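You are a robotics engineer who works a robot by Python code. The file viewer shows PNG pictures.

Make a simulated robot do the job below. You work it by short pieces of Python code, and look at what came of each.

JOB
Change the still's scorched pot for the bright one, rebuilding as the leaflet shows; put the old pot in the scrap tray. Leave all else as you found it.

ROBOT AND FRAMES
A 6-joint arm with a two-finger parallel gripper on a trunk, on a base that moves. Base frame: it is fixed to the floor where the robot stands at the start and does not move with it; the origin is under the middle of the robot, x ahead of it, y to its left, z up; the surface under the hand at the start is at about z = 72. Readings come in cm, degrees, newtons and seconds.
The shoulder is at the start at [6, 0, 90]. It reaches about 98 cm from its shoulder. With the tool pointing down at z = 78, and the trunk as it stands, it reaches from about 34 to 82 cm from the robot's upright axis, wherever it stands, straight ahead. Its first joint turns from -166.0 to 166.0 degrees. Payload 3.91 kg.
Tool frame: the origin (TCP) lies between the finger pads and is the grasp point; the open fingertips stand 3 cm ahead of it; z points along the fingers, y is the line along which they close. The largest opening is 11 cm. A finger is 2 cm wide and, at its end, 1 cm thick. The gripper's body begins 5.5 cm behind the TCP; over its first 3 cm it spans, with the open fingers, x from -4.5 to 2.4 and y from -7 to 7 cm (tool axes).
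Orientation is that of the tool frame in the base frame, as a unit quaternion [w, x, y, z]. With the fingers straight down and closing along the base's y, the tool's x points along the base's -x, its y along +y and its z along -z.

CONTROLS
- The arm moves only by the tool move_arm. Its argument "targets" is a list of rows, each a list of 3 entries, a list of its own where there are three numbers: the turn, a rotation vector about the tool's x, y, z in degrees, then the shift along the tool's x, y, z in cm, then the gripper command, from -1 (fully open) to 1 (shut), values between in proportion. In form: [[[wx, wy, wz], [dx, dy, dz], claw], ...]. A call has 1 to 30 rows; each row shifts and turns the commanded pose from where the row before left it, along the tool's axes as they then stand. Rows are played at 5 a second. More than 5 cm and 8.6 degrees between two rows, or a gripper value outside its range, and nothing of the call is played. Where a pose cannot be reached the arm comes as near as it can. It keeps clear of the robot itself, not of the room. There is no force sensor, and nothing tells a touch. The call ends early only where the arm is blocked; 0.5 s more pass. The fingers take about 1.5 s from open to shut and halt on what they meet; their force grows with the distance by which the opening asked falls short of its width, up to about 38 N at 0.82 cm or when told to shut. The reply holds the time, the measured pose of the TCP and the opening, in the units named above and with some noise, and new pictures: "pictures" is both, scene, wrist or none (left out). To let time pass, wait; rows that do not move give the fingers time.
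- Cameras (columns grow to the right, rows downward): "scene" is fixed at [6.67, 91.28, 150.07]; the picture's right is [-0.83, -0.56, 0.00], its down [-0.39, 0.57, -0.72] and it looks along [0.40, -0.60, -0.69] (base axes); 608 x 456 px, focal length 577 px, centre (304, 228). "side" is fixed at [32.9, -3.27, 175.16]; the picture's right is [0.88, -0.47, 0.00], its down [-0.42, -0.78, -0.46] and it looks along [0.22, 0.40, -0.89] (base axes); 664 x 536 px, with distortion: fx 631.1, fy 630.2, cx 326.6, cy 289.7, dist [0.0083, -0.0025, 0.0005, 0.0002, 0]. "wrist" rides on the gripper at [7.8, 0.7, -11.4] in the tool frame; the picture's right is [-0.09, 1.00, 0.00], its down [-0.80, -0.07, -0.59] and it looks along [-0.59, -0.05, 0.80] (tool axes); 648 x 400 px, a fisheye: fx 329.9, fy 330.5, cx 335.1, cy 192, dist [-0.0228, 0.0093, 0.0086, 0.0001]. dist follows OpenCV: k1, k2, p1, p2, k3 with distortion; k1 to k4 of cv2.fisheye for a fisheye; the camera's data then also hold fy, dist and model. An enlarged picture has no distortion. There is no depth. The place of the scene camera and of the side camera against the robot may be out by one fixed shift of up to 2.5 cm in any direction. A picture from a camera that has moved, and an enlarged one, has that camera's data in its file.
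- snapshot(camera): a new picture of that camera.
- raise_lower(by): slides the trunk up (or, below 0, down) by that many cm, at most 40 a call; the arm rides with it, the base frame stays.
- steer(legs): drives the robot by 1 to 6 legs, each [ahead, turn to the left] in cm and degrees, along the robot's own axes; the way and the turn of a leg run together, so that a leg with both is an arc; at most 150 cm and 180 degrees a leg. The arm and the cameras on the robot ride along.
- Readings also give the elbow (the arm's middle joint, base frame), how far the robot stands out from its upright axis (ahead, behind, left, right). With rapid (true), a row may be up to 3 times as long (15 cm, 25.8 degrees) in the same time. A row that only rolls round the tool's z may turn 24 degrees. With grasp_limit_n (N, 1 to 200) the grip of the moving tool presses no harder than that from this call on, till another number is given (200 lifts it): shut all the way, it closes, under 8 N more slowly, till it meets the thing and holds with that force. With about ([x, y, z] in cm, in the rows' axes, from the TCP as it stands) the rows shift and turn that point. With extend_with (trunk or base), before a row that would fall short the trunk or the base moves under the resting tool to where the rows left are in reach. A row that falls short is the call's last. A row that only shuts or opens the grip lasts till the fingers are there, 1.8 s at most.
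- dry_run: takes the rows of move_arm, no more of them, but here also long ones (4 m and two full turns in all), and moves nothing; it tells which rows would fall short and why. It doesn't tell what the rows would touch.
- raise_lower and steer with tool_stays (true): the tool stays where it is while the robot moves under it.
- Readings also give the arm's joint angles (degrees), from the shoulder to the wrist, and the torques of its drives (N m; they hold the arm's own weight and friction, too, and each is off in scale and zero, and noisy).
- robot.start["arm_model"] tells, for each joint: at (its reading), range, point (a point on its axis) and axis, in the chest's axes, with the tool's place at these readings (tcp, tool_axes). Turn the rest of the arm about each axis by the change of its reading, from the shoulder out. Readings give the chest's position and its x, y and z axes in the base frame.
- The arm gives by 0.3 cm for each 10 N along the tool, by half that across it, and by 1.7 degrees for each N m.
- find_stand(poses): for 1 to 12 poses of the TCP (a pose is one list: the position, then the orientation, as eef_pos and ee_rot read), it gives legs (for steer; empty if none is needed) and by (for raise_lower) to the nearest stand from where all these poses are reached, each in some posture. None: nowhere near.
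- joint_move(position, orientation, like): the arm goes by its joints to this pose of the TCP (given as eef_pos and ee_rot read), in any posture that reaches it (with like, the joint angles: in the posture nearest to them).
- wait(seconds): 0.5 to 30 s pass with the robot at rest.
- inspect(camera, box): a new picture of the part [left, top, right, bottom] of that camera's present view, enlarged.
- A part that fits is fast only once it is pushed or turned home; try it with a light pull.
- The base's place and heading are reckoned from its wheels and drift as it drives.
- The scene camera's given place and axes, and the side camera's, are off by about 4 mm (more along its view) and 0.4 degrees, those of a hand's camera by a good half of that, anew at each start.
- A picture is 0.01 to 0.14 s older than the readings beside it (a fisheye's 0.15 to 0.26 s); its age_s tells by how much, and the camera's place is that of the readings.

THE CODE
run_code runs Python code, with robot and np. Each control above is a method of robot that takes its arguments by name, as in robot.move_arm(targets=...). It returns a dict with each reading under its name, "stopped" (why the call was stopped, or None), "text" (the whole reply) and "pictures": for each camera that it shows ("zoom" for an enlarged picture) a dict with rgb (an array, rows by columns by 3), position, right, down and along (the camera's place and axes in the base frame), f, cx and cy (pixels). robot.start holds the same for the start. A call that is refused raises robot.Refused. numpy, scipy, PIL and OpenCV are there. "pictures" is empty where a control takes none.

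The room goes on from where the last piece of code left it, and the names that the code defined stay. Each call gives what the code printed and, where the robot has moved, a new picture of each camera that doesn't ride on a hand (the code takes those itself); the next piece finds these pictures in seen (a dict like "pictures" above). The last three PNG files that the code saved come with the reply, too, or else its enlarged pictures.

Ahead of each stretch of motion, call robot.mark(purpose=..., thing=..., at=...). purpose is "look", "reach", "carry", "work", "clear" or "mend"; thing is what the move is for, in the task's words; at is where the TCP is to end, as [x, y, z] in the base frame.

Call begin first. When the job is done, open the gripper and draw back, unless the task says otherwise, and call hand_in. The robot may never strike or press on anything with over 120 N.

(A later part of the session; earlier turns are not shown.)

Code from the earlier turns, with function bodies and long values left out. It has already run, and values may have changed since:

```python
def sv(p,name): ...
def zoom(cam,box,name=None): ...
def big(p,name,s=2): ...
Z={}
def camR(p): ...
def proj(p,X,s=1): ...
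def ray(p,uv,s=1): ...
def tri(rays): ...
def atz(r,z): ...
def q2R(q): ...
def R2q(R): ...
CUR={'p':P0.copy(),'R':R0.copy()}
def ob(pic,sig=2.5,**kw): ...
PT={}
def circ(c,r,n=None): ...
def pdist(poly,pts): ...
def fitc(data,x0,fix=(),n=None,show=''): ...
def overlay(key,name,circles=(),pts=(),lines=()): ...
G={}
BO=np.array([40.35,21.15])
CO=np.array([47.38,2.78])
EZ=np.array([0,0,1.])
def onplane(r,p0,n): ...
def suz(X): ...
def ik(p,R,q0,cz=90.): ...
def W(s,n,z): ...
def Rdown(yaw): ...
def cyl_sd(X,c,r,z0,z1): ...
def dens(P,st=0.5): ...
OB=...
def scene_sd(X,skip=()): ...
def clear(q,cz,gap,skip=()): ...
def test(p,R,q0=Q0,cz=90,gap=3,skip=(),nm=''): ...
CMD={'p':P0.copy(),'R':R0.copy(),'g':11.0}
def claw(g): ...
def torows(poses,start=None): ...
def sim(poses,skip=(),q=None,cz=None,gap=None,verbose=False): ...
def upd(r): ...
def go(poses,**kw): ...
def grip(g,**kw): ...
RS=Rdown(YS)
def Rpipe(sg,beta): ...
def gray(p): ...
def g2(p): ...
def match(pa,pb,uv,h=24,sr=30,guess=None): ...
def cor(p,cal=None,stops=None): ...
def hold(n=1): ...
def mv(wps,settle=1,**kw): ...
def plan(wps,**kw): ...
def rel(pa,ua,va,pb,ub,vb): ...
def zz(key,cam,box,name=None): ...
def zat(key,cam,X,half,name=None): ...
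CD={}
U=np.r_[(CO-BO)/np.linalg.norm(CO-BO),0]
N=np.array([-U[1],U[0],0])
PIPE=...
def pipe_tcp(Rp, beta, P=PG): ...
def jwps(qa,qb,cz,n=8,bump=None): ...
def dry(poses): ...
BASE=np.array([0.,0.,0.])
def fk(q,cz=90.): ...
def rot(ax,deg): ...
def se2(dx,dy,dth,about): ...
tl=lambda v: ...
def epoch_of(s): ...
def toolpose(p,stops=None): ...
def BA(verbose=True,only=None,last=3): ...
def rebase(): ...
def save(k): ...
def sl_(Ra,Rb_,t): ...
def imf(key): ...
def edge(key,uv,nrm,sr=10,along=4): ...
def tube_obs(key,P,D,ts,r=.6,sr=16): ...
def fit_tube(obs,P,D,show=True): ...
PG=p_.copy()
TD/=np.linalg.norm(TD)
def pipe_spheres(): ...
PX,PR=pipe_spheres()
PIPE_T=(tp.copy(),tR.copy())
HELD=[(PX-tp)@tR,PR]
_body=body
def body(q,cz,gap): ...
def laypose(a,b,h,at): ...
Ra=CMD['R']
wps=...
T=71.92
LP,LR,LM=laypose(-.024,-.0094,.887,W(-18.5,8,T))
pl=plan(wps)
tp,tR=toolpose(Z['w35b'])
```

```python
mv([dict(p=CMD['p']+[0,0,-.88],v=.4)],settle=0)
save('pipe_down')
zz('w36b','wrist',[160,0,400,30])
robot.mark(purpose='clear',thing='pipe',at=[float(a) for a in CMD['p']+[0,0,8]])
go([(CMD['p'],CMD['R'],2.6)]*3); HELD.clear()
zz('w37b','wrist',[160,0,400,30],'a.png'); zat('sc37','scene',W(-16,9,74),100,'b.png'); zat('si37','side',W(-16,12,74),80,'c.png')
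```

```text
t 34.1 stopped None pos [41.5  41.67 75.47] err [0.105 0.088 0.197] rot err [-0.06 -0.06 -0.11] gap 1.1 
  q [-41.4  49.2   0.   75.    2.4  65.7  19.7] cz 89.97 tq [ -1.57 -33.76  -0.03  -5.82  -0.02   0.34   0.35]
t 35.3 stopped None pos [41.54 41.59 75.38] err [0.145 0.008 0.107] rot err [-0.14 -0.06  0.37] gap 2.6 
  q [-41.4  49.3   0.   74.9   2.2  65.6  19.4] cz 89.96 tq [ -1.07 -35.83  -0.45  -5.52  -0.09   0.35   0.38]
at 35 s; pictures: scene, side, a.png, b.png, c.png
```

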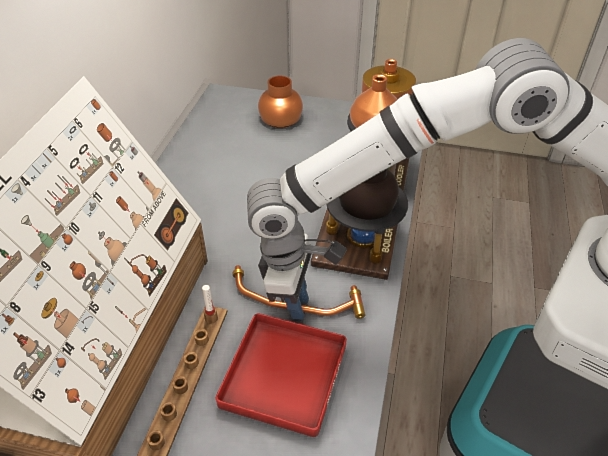

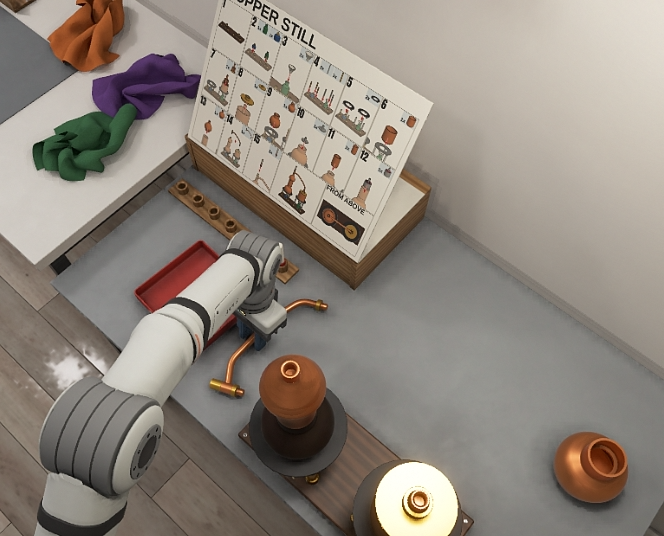

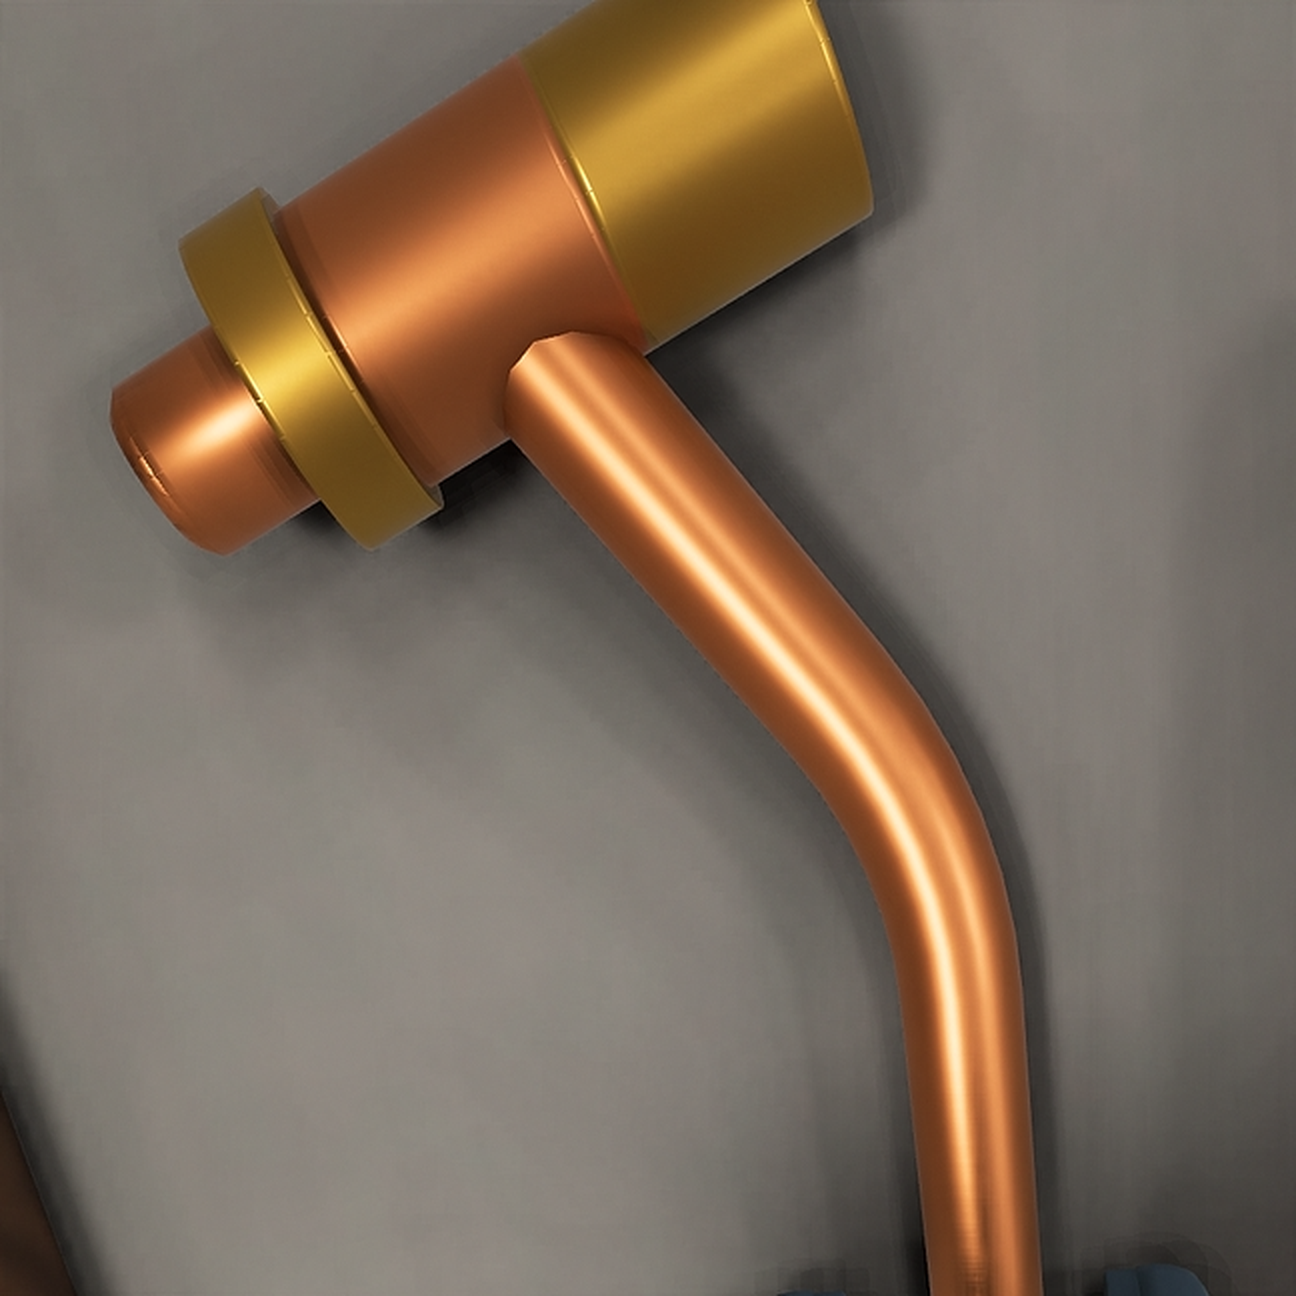

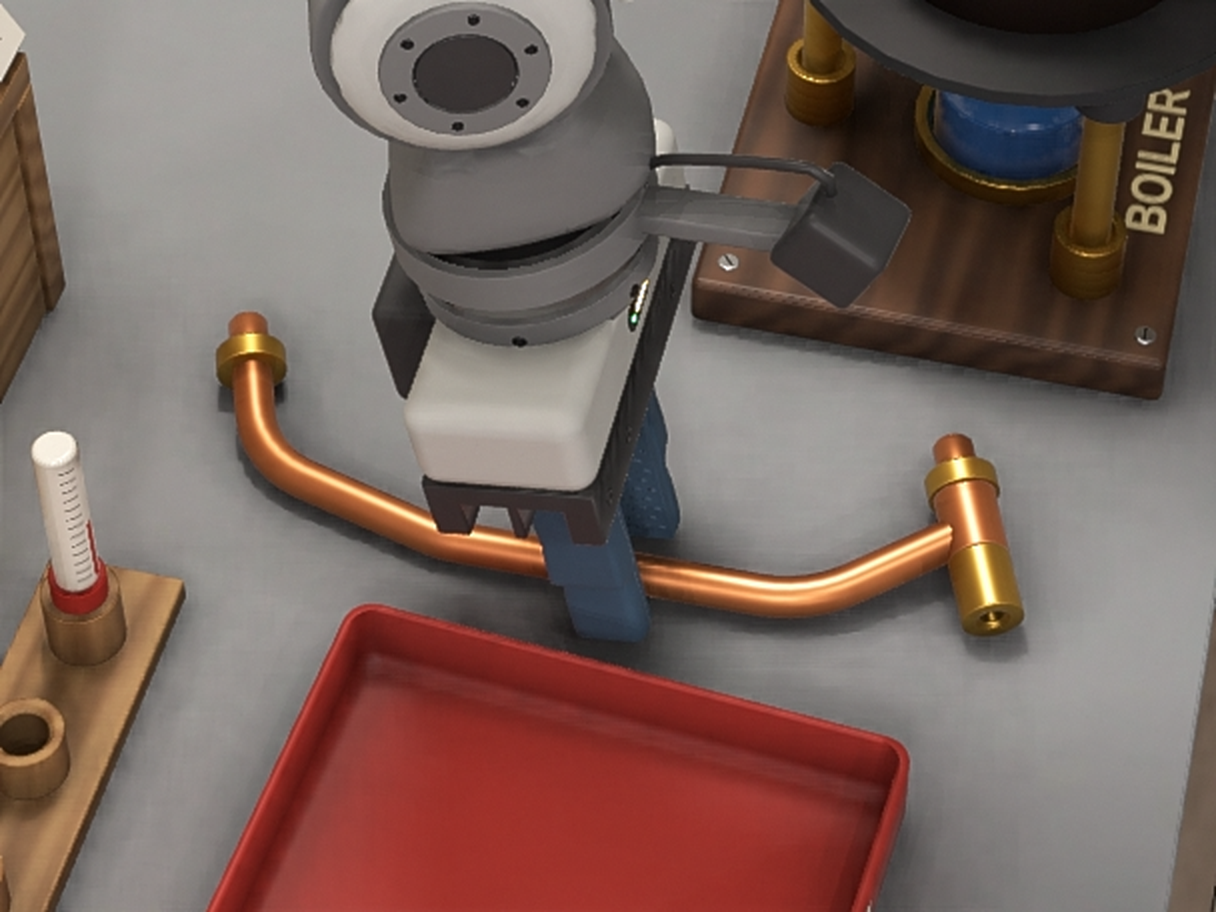

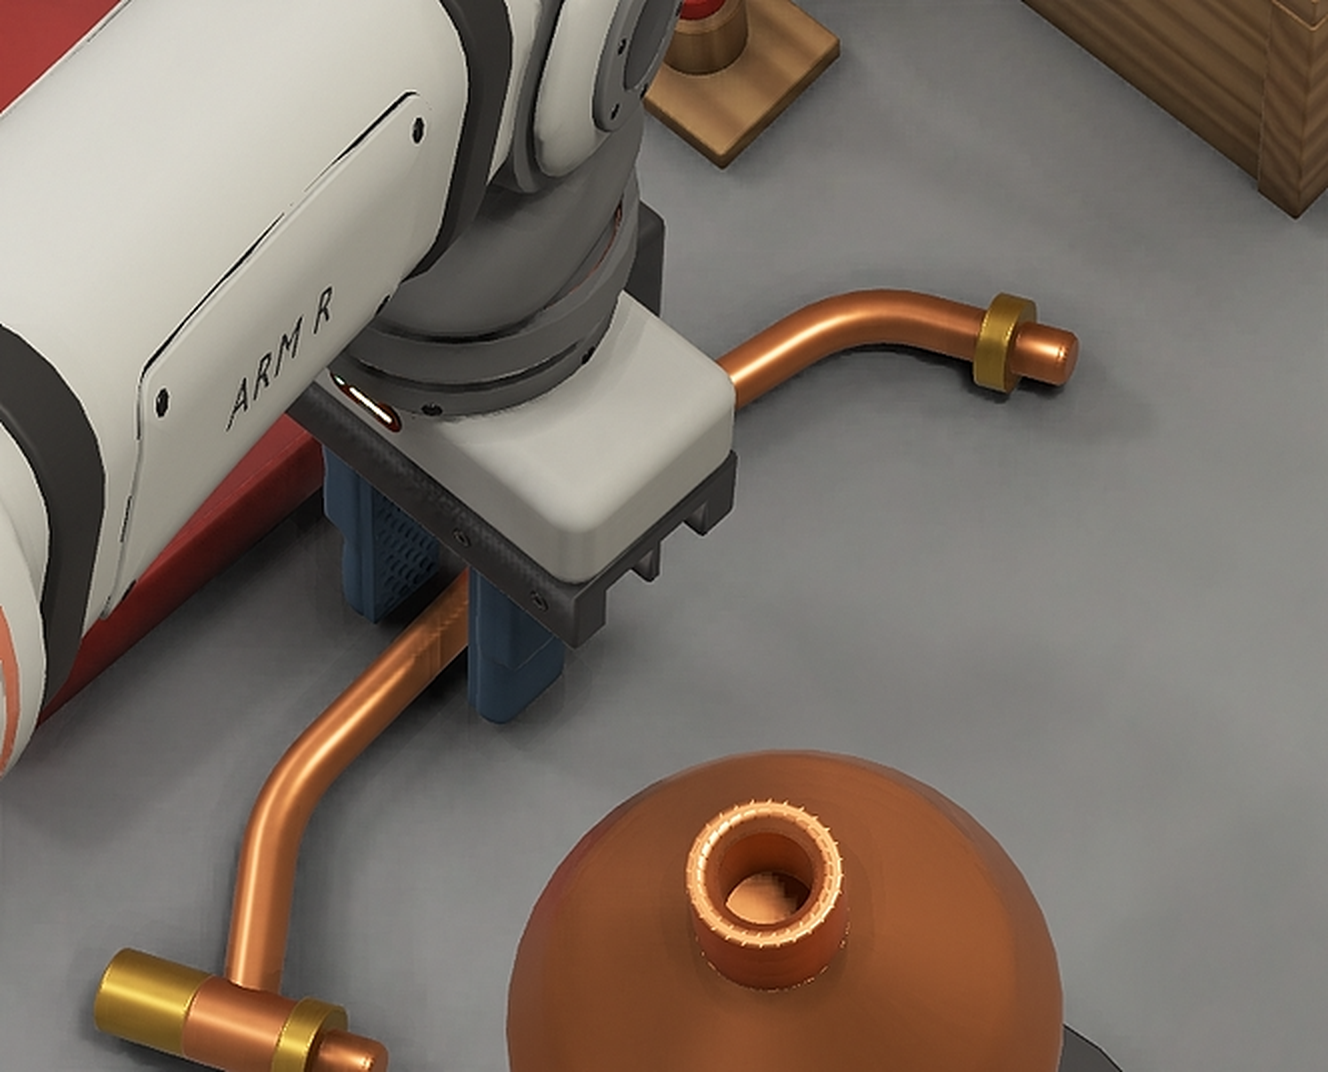

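```python
for nm,a,b in [('cool collar',(251,362),(1004,343)),('T collar',(962,486),(310,1043)),('brass top',(993,617),(114,989))]:
    X,e=tri([ray(cor(Z['sc37']),a,2),ray(cor(Z['si37']),b,2)]); print(nm,suz(X),X[2]-T,e)
G['neck_top']=fitc({'sc34':[(188,788),(205,815),(255,829),(310,820),(335,795),(315,764),(262,752),(210,764)],'si35':[(686,873),(710,822),(766,800),(825,825),(844,873),(820,926),(764,948),(708,925)]},[40.2,21.1,107.4,1.1],show='neck top')
G['neck_bot']=fitc({'sc_j':[(448,700),(480,734),(540,747),(595,737),(621,708)],'si35':[(697,940),(720,973),(770,990),(820,975),(846,945)]},[40.2,21.1,105.4,1.1],show='neck bot')
for k in CD: G[k+'_']=fitc(CD[k],G[k],show=k)
OB['pipe_down']=[(W(-18.5,n,0)[:2],1.5,72,74) for n in range(-2,22,2)]
for z,skip in [(78.5,['head'])]:
    for n in (14,17,20,23):
        row=[]
        for s in range(-8,27,3):
            q,e=ik(W(s,n,z),RS,[-20,45,0,70,0,60,0],90); c=[x for x in clear(q,90,3,skip) if x[1]!='table'][0]; row.append('%d:%.1f%s'%(s,c[0],c[1][:3]+c[2][0]))
        print(n,row)
```

```text
cool collar [-13.999  20.517  72.947] 1.0269534631838866 [0.012156590145795367, 0.012156590145784336]
T collar [-14.064  -0.881  73.384] 1.4643894251508698 [0.06833683244530409, 0.06833683244530445]
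brass top [-18.084  -2.557  72.855] 0.9347808684108116 [0.005158185871579602, 0.005158185871574887]
neck top [ 40.165  21.123 107.501   1.089] rms px 1.5
neck bot [ 40.165  21.097 105.711   1.093] rms px 1.5
brass_top [ 40.187  21.107 112.32    0.896] rms px 2.2
neck_top [ 40.19   21.107 107.462   1.088] rms px 2.2
col_bot [40.187 21.045 91.785  2.864] rms px 2.7
ring [40.126 21.098 82.838  7.354] rms px 2.7
lid [47.298  2.403 96.329  4.993] rms px 2.6
c_neck_top [47.303  2.436 99.728  1.092] rms px 1.4
14 ['-8:2.1colf', '-5:0.7potc', '-2:-0.6potc', '1:-0.8potc', '4:-0.4potc', '7:1.1potc', '10:3.3potc', '13:1.7cooc', '16:-0.3cooc', '19:-1.7cooc', '22:-1.8cooc', '25:-0.5cooc']
17 ['-8:2.4colf', '-5:1.6colf', '-2:1.2colf', '1:1.2potc', '4:1.8potc', '7:2.9colf', '10:4.3colf', '13:3.1cooc', '16:1.9cooc', '19:1.2cooc', '22:1.1coof', '25:0.8coof']
20 ['-8:2.2colf', '-5:1.6colf', '-2:1.4colf', '1:1.6colf', '4:2.0colf', '7:2.9colf', '10:4.2colf', '13:5.0coof', '16:3.8coof', '19:2.2coof', '22:1.0coof', '25:0.1coof']
23 ['-8:0.1leab', '-5:0.2leab', '-2:0.7colf', '1:0.9colf', '4:1.3colf', '7:1.7colf', '10:2.5colf', '13:3.6colf', '16:2.9coof', '19:1.0coof', '22:-0.9coof', '25:-2.8coof']
at 35 s; pictures: none, as the robot has not moved
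```

```python
BO[:]=[40.17,21.11]; CO[:]=[47.30,2.42]; B3=np.r_[BO,0]
for s,n,z in [(17,19,84),(6,18,78.5),(-5,17,80)]: test(W(s,n,z),RS,[-20,45,0,70,0,60,0],cz=102,skip=['head'])
r=robot.raise_lower(by=12); dz=r['chest position'][2]-CUR['cz']; print('dz',dz); CMD['p']=CMD['p']+[0,0,dz]; upd(r)
robot.mark(purpose='reach',thing='head',at=[40.17,21.11,108.85])
HG=np.r_[BO,108.85]
wps=[dict(p=W(-17,7,108),R=sl_(CMD['R'],RS,.5),b=8),dict(p=W(-7,2,116.5),R=RS,g=4.2,b=5),dict(p=HG+[0,0,6],b=3),dict(p=HG+[0,0,3.2],v=2)]
pl=plan(wps); sim(pl)
```

```text
cz 102 q [-10.  58.   0.  63.  -0.  59. -11.] err 0.00  [(3.7, 'cooler', 'cam'), (9.1, 'table', 'finger'), (12.1, 'newpot', 'body')]
 cz 102 q [-19.  59.   0.  70.   0.  51.  -2.] err 0.00  [(3.4, 'pot', 'cam'), (3.6, 'table', 'finger'), (5.0, 'column', 'fore')]
 cz 102 q [-28.  57.   0.  71.   0.  51.   7.] err 0.00  [(3.5, 'pot', 'cam'), (4.8, 'column', 'cam'), (5.1, 'table', 'finger')]
dz 12.070000000000007
t 37.4 stopped None pos [41.36 41.65 87.24] err [-0.035  0.068 -0.103] rot err [-0.14 -0.06  0.37] gap 2.6 
  q [-41.4  49.3   0.   74.8   2.2  65.8  19.4] cz 102.03 tq [ -1.01 -36.09  -0.4   -5.72  -0.1    0.42   0.39]
15 rows; q min [-41.  13.   0.  74.   0.  66.   4.] max [-25.  49.   0.  94.   2.  80.  20.] max dq [3. 4. 0. 4. 0. 3. 3.] end [-25.  14.   0.  94.   0.  73.   4.]
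   [(2.1, 'head', 'finger', 14), (9.6, 'column', 'finger', 14), (10.4, 'pot', 'body', 0), (10.9, 'ring', 'finger', 0), (11.1, 'pipe_down', 'finger', 0)]
at 37 s; pictures: scene, side
```

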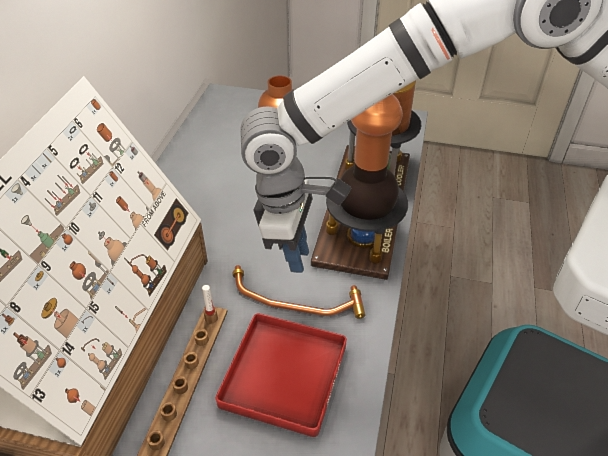

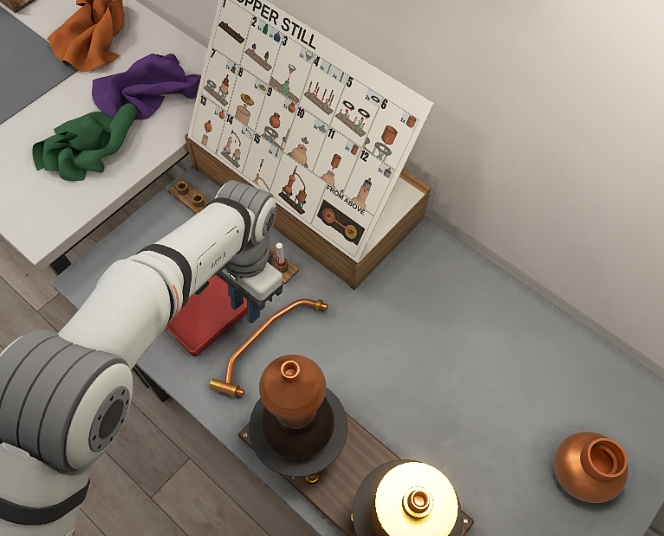

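```python
wps[-1]=dict(p=HG+[0,0,.05],v=1.8,g=3.6)
pl=plan(wps); go(pl+[pl[-1]]*2)
zz('w40','wrist',[255,40,425,210],'a.png'); zat('sc40','scene',HG+[0,0,2],55,'b.png'); zat('si40','side',HG+[0,0,2],55,'c.png')
for k in ['sc40','si40']: print(k,proj(cor(Z[k]),[tl(PT[f]) for f in ['T_a','T_b','T_c','T_d']],2).round(0).tolist())
overlay('w40','a.png',circles=[G['neck_top']])
```

```text
t 41.2 stopped None pos [ 40.36  21.2  108.87] err [ 0.19  0.09 -0.03] rot err [0.18 0.27 0.26] gap 3.61 
  q [-25.1  14.7   0.   97.    0.2  68.4   4.1] cz 102.03 tq [ -1.02 -21.68  -0.13  -6.28  -0.15   0.24   0.33]
sc40 [[874.0, 8.0], [857.0, 75.0], [811.0, 250.0], [790.0, 327.0]]
si40 [[863.0, 889.0], [679.0, 734.0], [248.0, 368.0], [77.0, 221.0]]
at 41 s; pictures: scene, side, b.png, c.png, a.png
```

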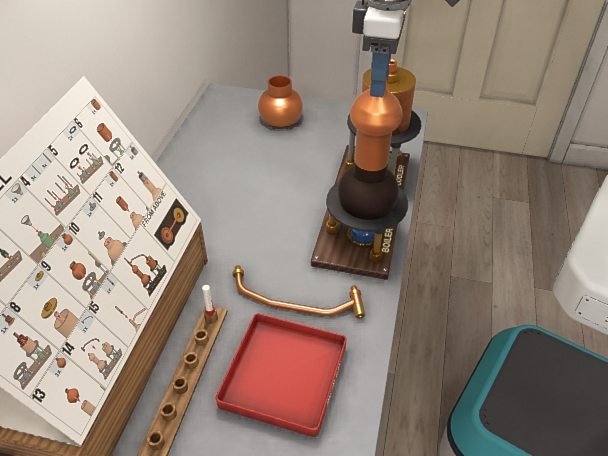

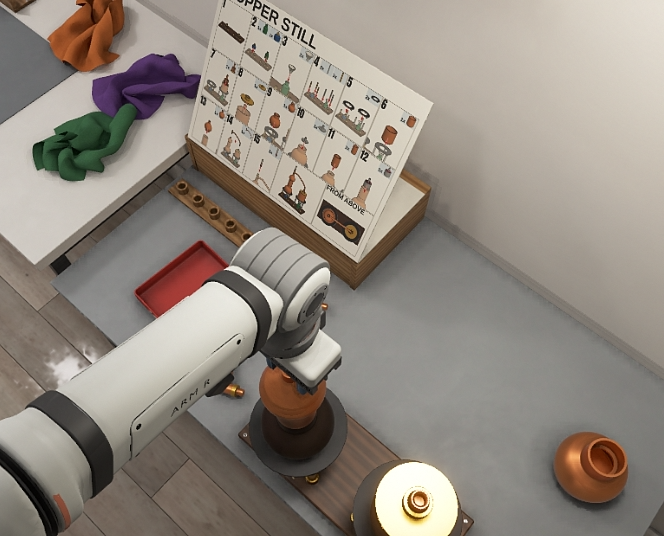

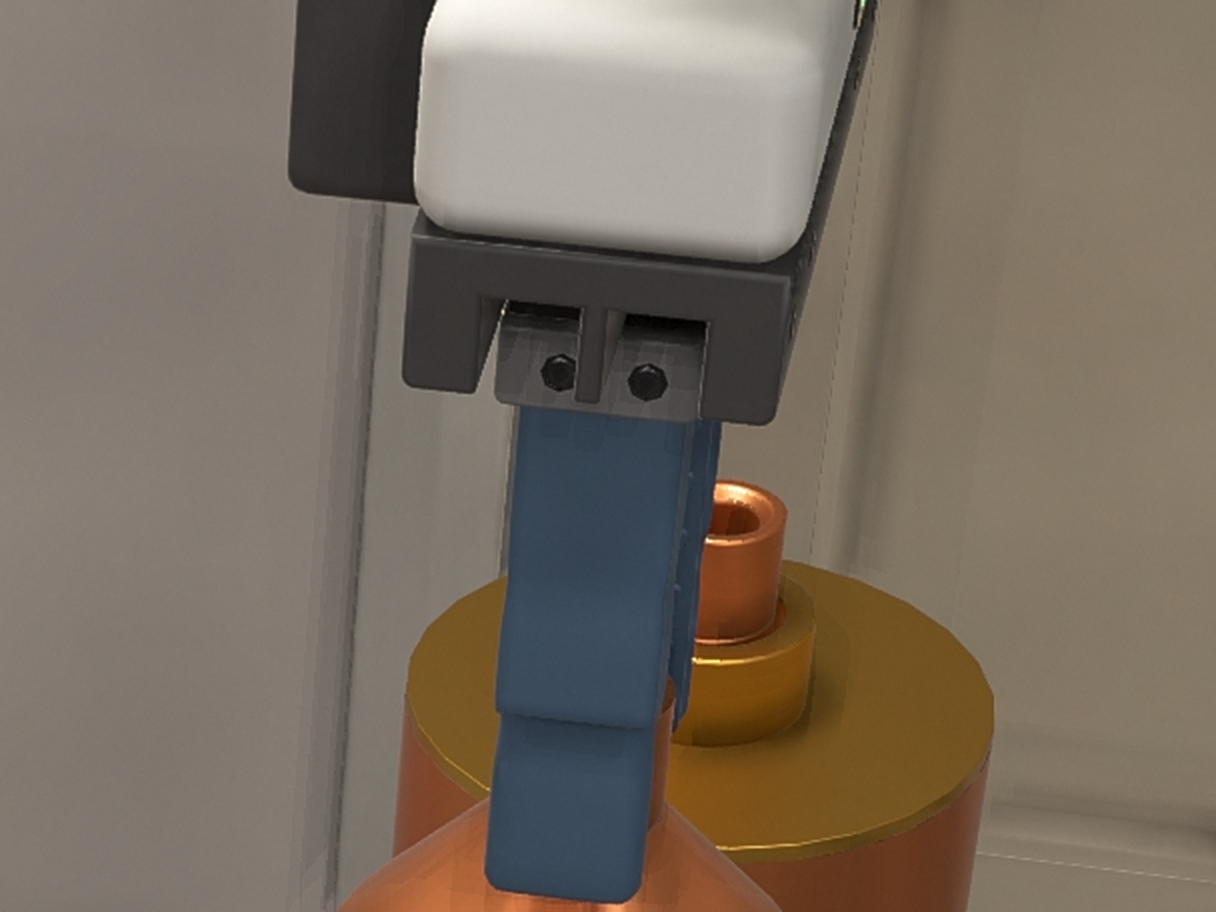

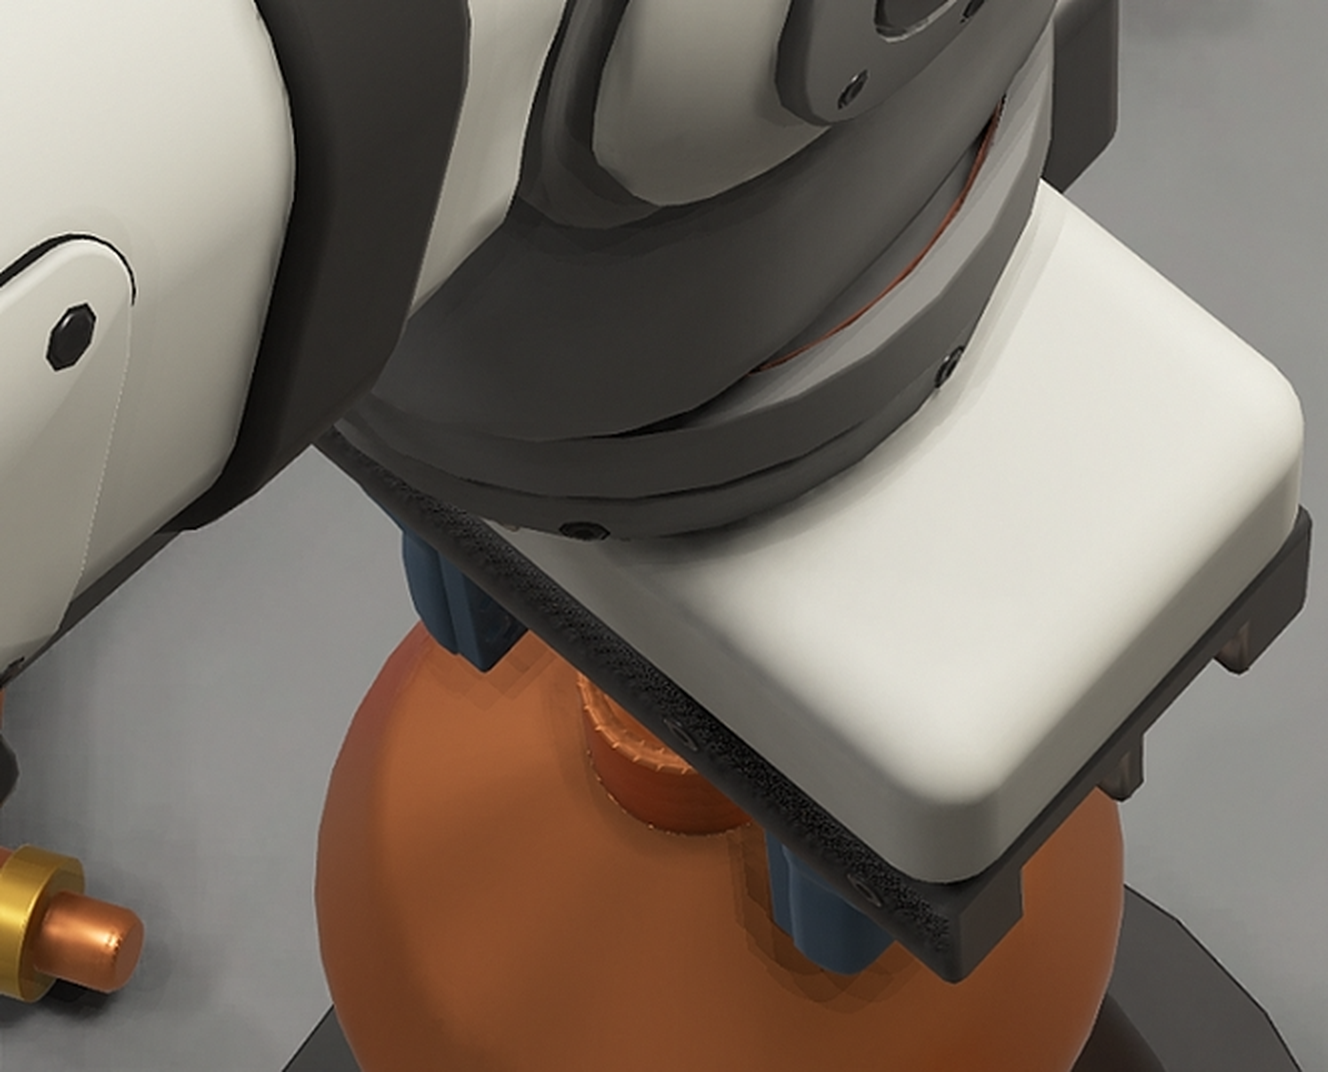

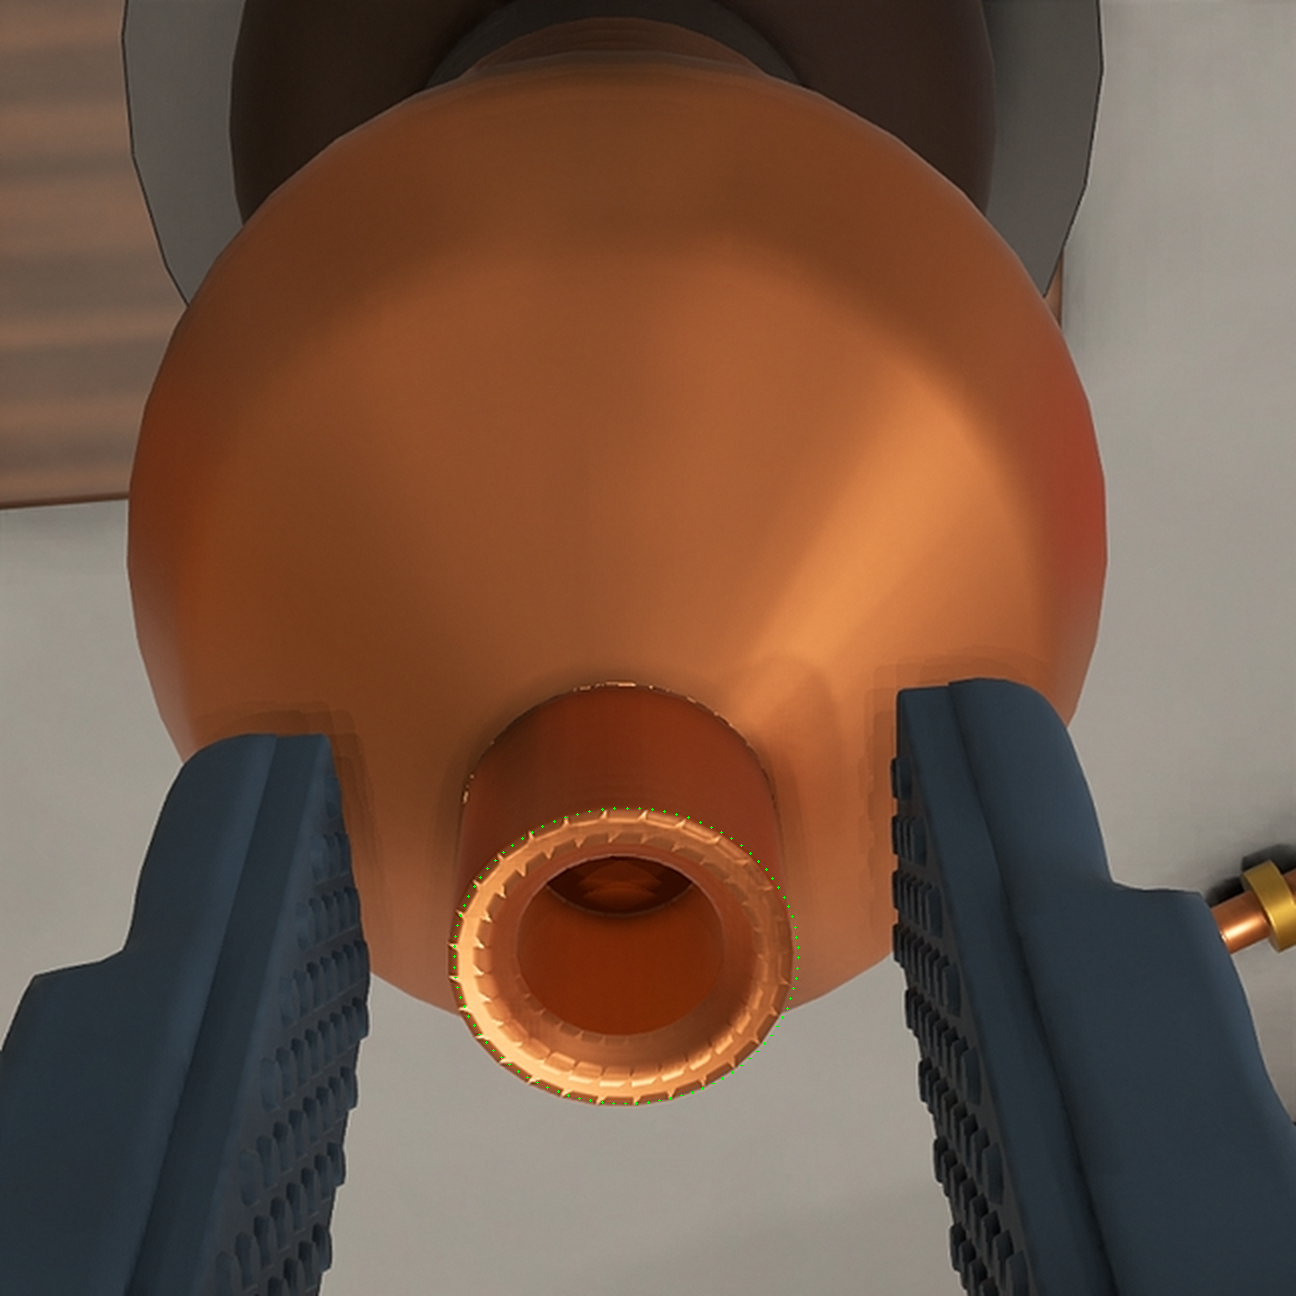

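```python
go([(CMD['p'],CMD['R'],0)]*2,grasp_limit_n=25); save('head_on')
zz('w41','wrist',[255,40,425,210])
robot.mark(purpose='carry',thing='head',at=[float(a) for a in W(17,19,84)])
mv([dict(p=CMD['p']+[0,0,4.5],v=1.0)],settle=2); save('head_up')
zz('w42','wrist',[255,40,425,210],'a.png'); zat('sc42','scene',np.r_[BO,103],60,'b.png'); zat('si42','side',np.r_[BO,100],55,'c.png')
```

```text
t 42.6 stopped None pos [ 40.21  21.29 108.98] err [0.04 0.18 0.08] rot err [0.07 0.25 0.26] gap 2.15 
  q [-25.2  14.7   0.   96.9   0.2  68.5   4.2] cz 102.03 tq [ -0.85 -20.2   -0.39  -6.25  -0.11   0.24   0.38]
t 44.1 stopped None pos [ 40.19  21.31 113.39] err [ 0.02  0.2  -0.01] rot err [0.07 0.25 0.26] gap 2.15 
  q [-25.2  13.4   0.   91.9   0.2  74.9   4.1] cz 102.03 tq [ -0.97 -22.38  -0.34  -6.53  -0.13   0.19   0.38]
at 44 s; pictures: scene, side, a.png, b.png, c.png
```

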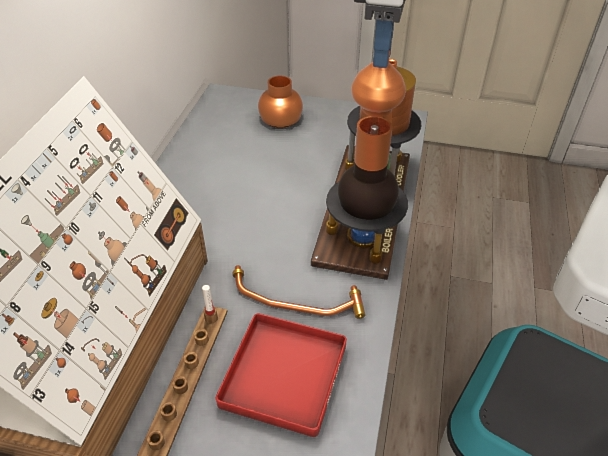

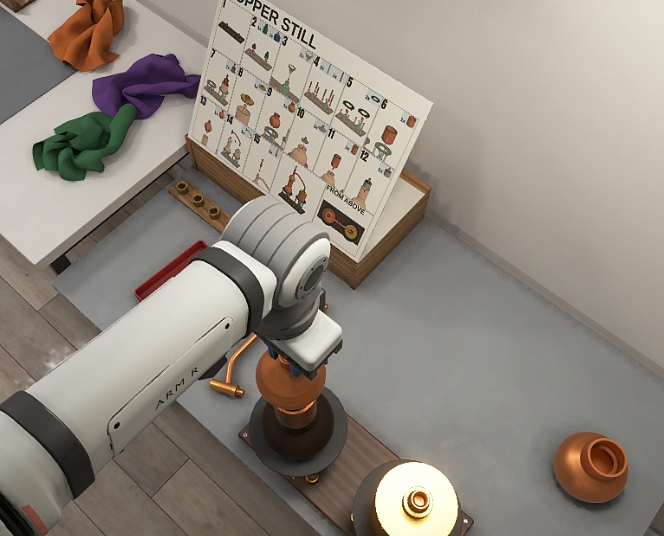

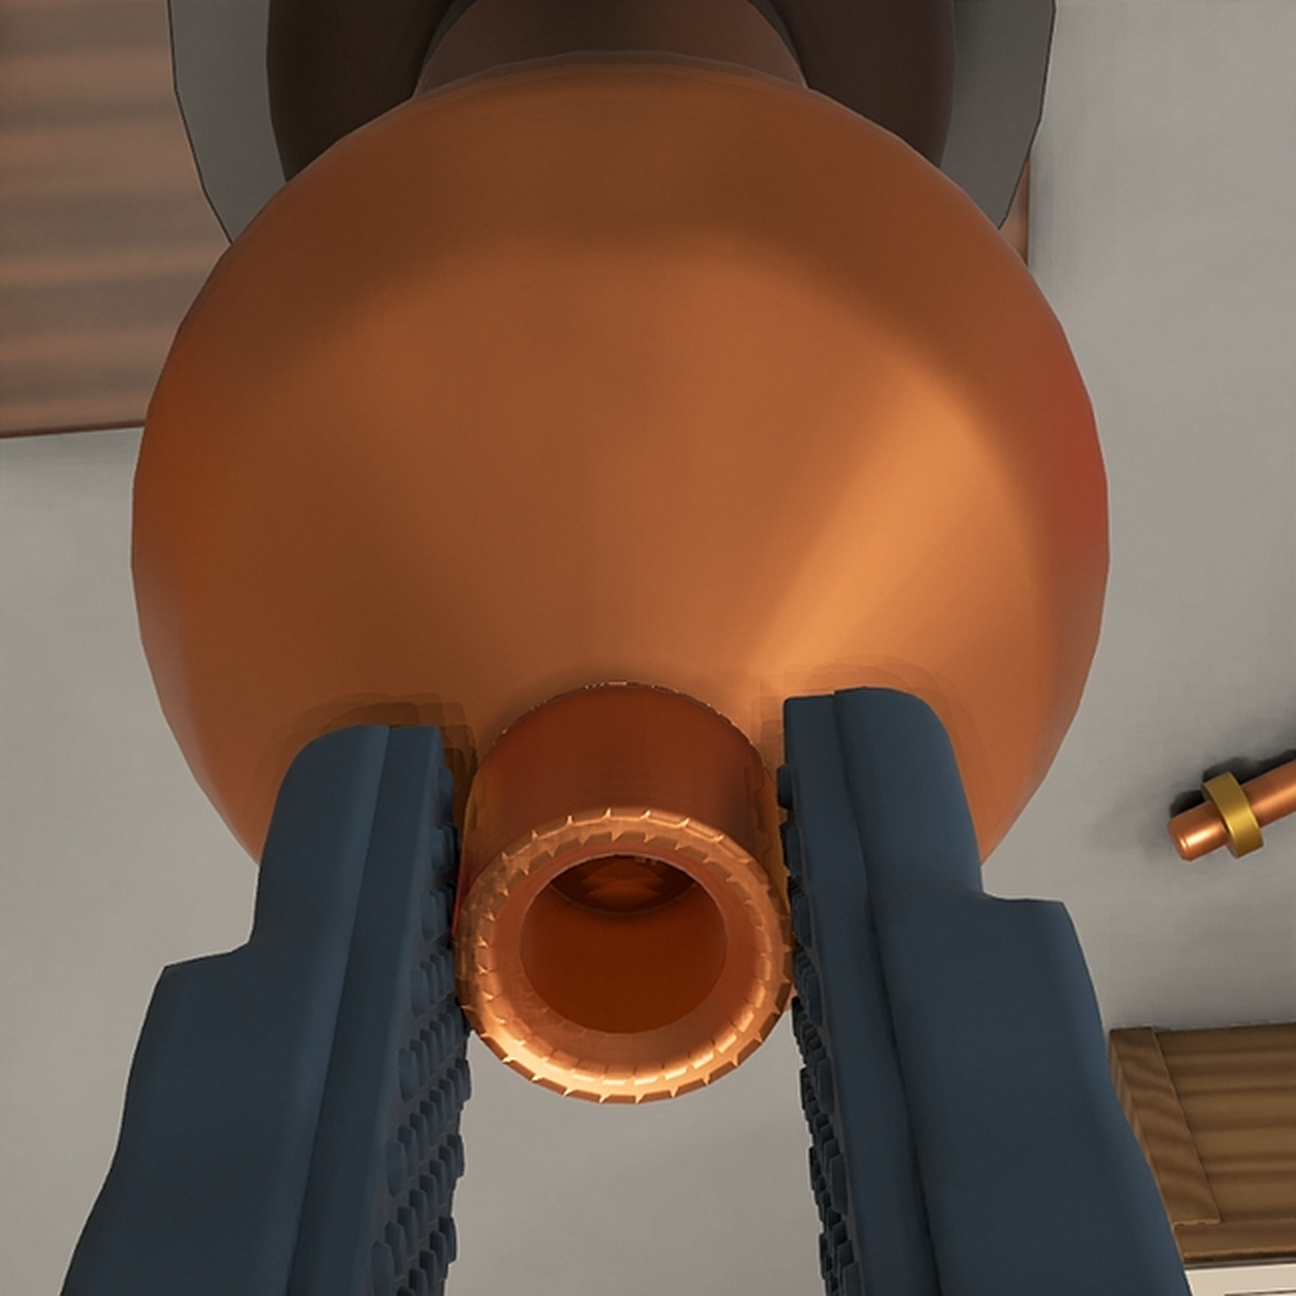

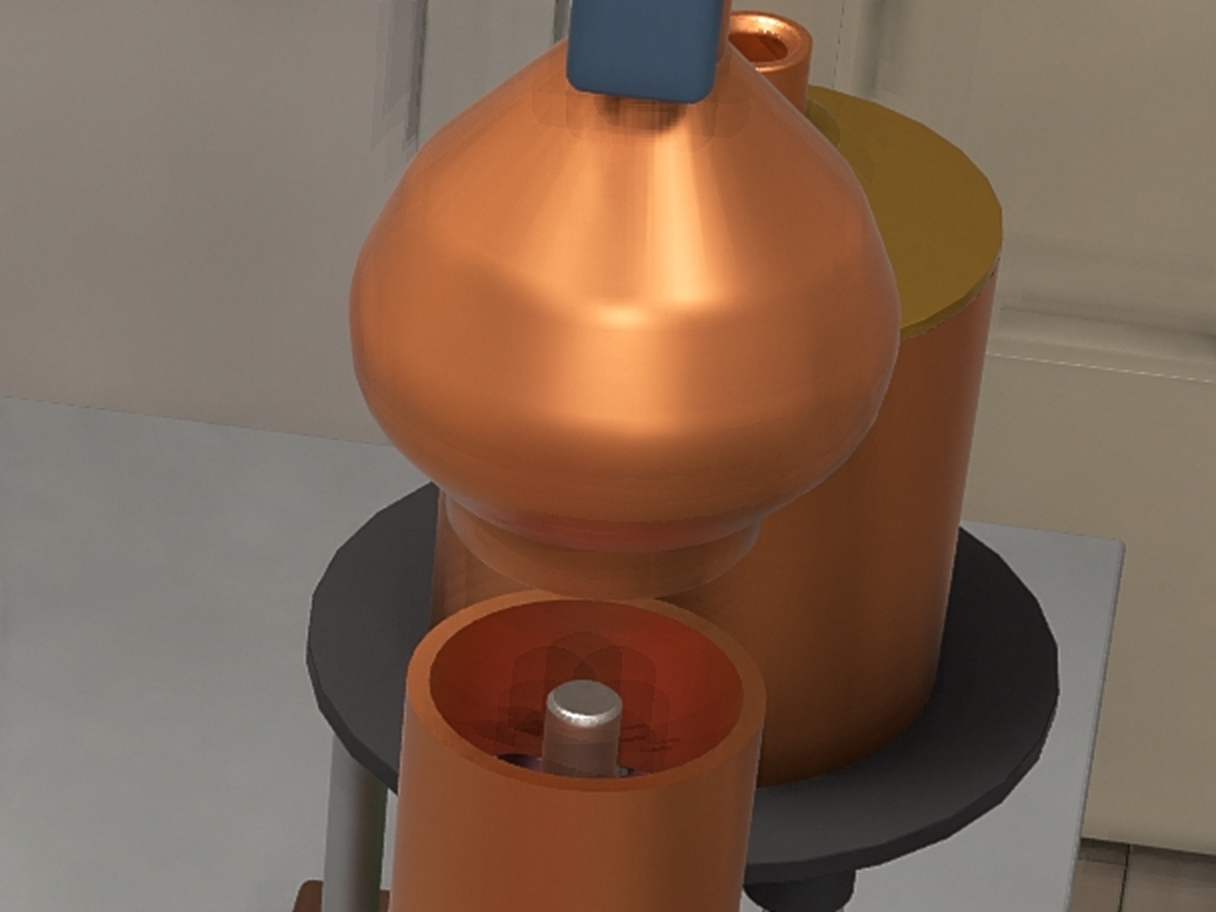

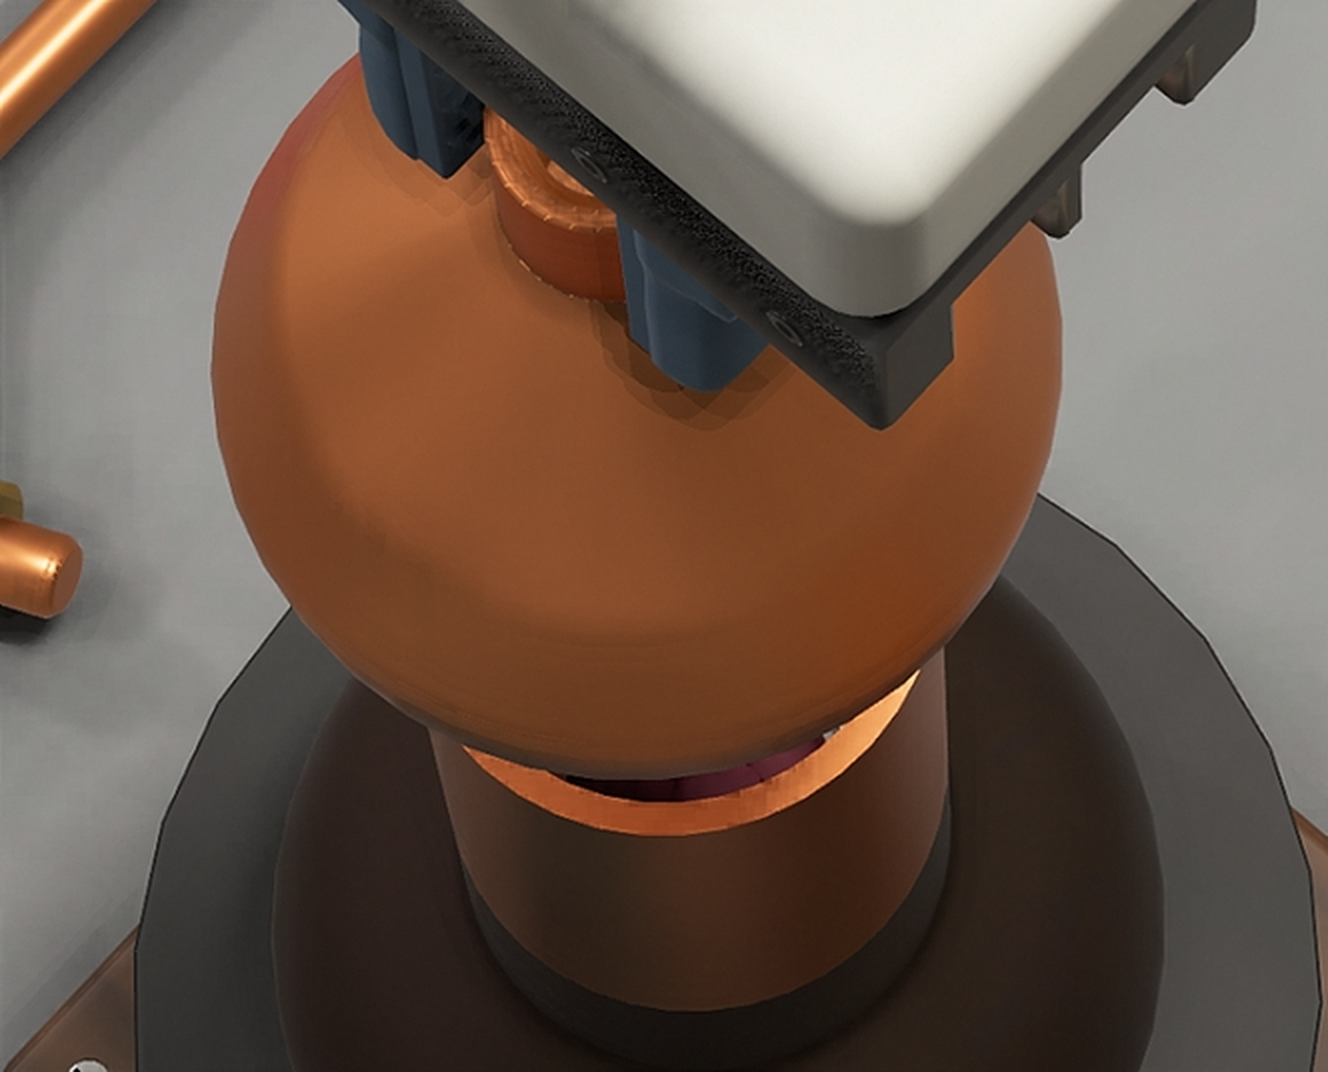

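```python
def snap(key,c,angs,n=None,sr=8):
    """edge points near the projected circle c=(x,y,z,r) at the given angles (deg, base frame)"""
    cam=cor(Z[key]); out=[]
    C=circ(c[:3],c[3],n); uv=proj(cam,C,2)
    for a in angs:
        i=int(a)%360; t=uv[(i+1)%360]-uv[(i-1)%360]; e,g=edge(key,uv[i],[-t[1],t[0]],sr,2); out.append(e)
    return out
G['col_top']=fitc({'sc42':[(407,680),(430,632),(490,598),(700,620),(750,665),(767,705),(740,758),(680,783),(600,792),(500,772),(430,726)],'si42':[(463,748),(520,797),(600,828),(670,836),(760,822),(850,775),(900,720),(919,672)]},[40.2,21.1,98,2.85],show='col top outer')
G['col_in']=fitc({'sc42':[(430,683),(450,638),(510,607),(590,600),(680,622),(730,660),(744,700),(720,746),(660,770),(590,776),(510,760),(450,722)],'si42':[(560,778),(610,795),(670,801),(750,790),(820,752),(850,722)]},[40.2,21.1,98,2.5],show='col top inner')
hf=fitc({'sc42':[(447,510),(460,540),(500,570),(560,592),(620,597),(690,590),(740,562),(760,525)]},[40.17,21.11,101.5,2.45],fix='',show='head foot free')
hf=fitc({'sc42':[(447,510),(460,540),(500,570),(560,592),(620,597),(690,590),(740,562),(760,525)]},[40.17,21.11,101.5,2.45],fix='xy',show='head foot')
print('foot below TCP',CMD['p'][2]-hf[2])
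kn=fitc({'sc42':[(546,702),(560,684),(585,679),(612,688),(622,706),(605,723),(580,726),(555,718)]},[40.17,21.11,97.5,.6],fix='xy',show='knob')
zat('sc42b','scene',np.r_[BO,100.5],40,'a.png')
```

```text
col top outer [40.181 21.063 98.86   2.831] rms px 2.8
col top inner [40.174 21.071 98.908  2.475] rms px 1.7
head foot free [ 57.942 -15.529  76.546   3.676] rms px 0.8
head foot [ 40.17   21.11  102.17    2.426] rms px 0.8
foot below TCP 11.230382620445113
knob [40.17  21.11  98.617  0.626] rms px 1.1
at 44 s; pictures: a.png
```

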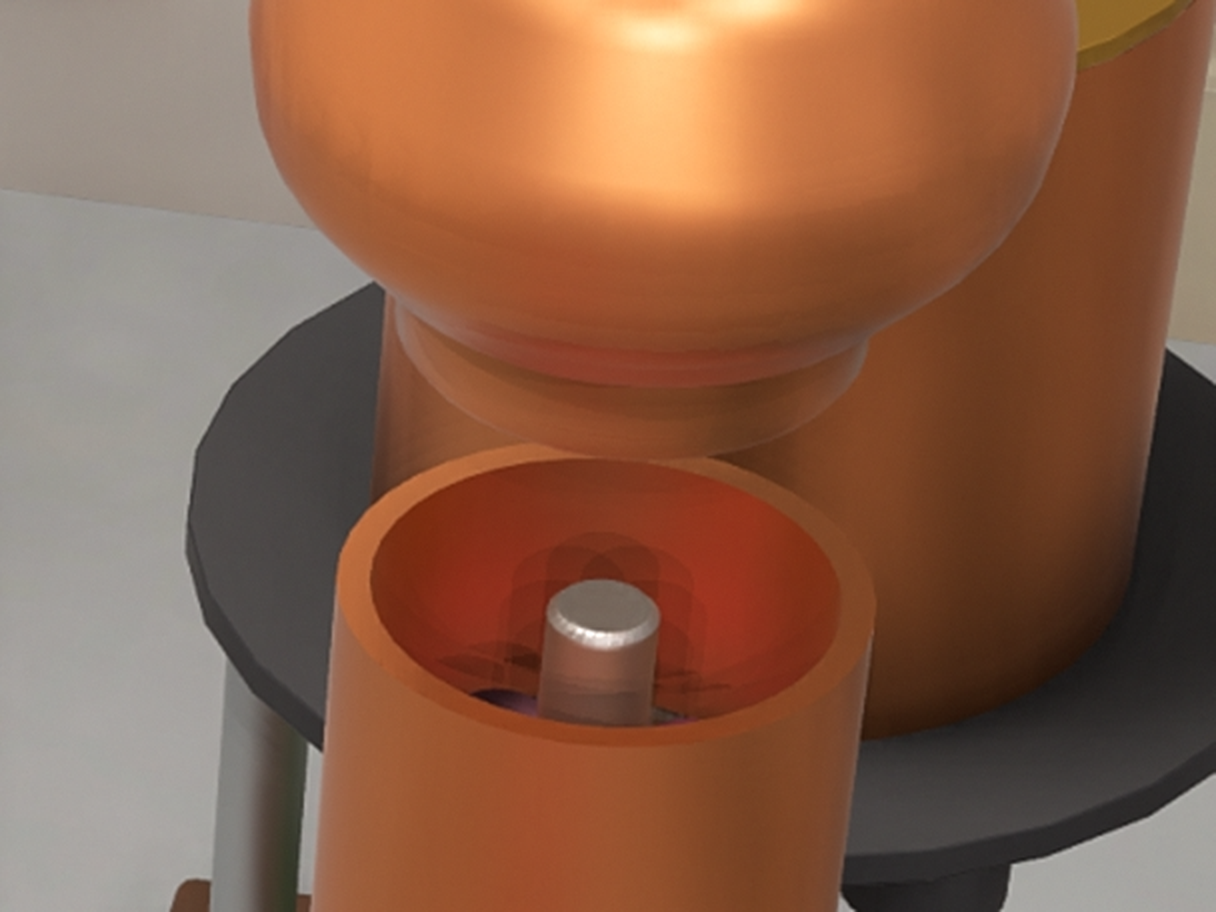

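```python
def held_rev(prof):  # list of (z in tool, radius): spheres on rings
    X=[];r=[]
    for z,rr in prof:
        for a in np.linspace(0,2*np.pi,10,endpoint=False): X.append([(rr-.5)*np.cos(a),(rr-.5)*np.sin(a),z]);r.append(.5)
    HELD[:]=[np.array(X),np.array(r)]
held_rev([(7,4.2),(9,3.6),(10.9,2.45)]); HEADOB=OB.pop('head'); OB['column']=[(BO,2.85,92,98.9)]
HP=W(17,19.5,T+11.5)
wps=[dict(p=W(4,9,114.5),b=6),dict(p=W(16,20.5,104),b=8),dict(p=HP+[0,0,3],b=2,v=3.5),dict(p=HP,v=.8)]
pl=plan(wps); sim(pl,gap=2.2)
go(pl+[pl[-1]])
zat('sc43','scene',HP-[0,0,7],50,'a.png')
```

```text
19 rows; q min [-25.  13.   0.  51.  -0.  60. -11.] max [-10.  59.   0.  92.   0.  82.   4.] max dq [2. 5. 0. 7. 0. 4. 2.] end [-10.  59.   0.  61.  -0.  60. -11.]
   [(0.1, 'table', 'held', 18), (3.2, 'column', 'held', 0), (4.1, 'cooler', 'cam', 17), (10.1, 'pot', 'held', 0), (11.2, 'newpot', 'held', 13)]
t 48.4 stopped None pos [64.57 12.12 83.42] err [ 0.119 -0.063  0.   ] rot err [0.07 0.25 0.26] gap 2.15 
  q [ -9.9  59.2   0.   60.8   0.1  60.2 -11.1] cz 102.03 tq [ -1.3  -39.45  -0.25  -6.53  -0.12   0.19   0.37]
at 48 s; pictures: scene, side, a.png
```

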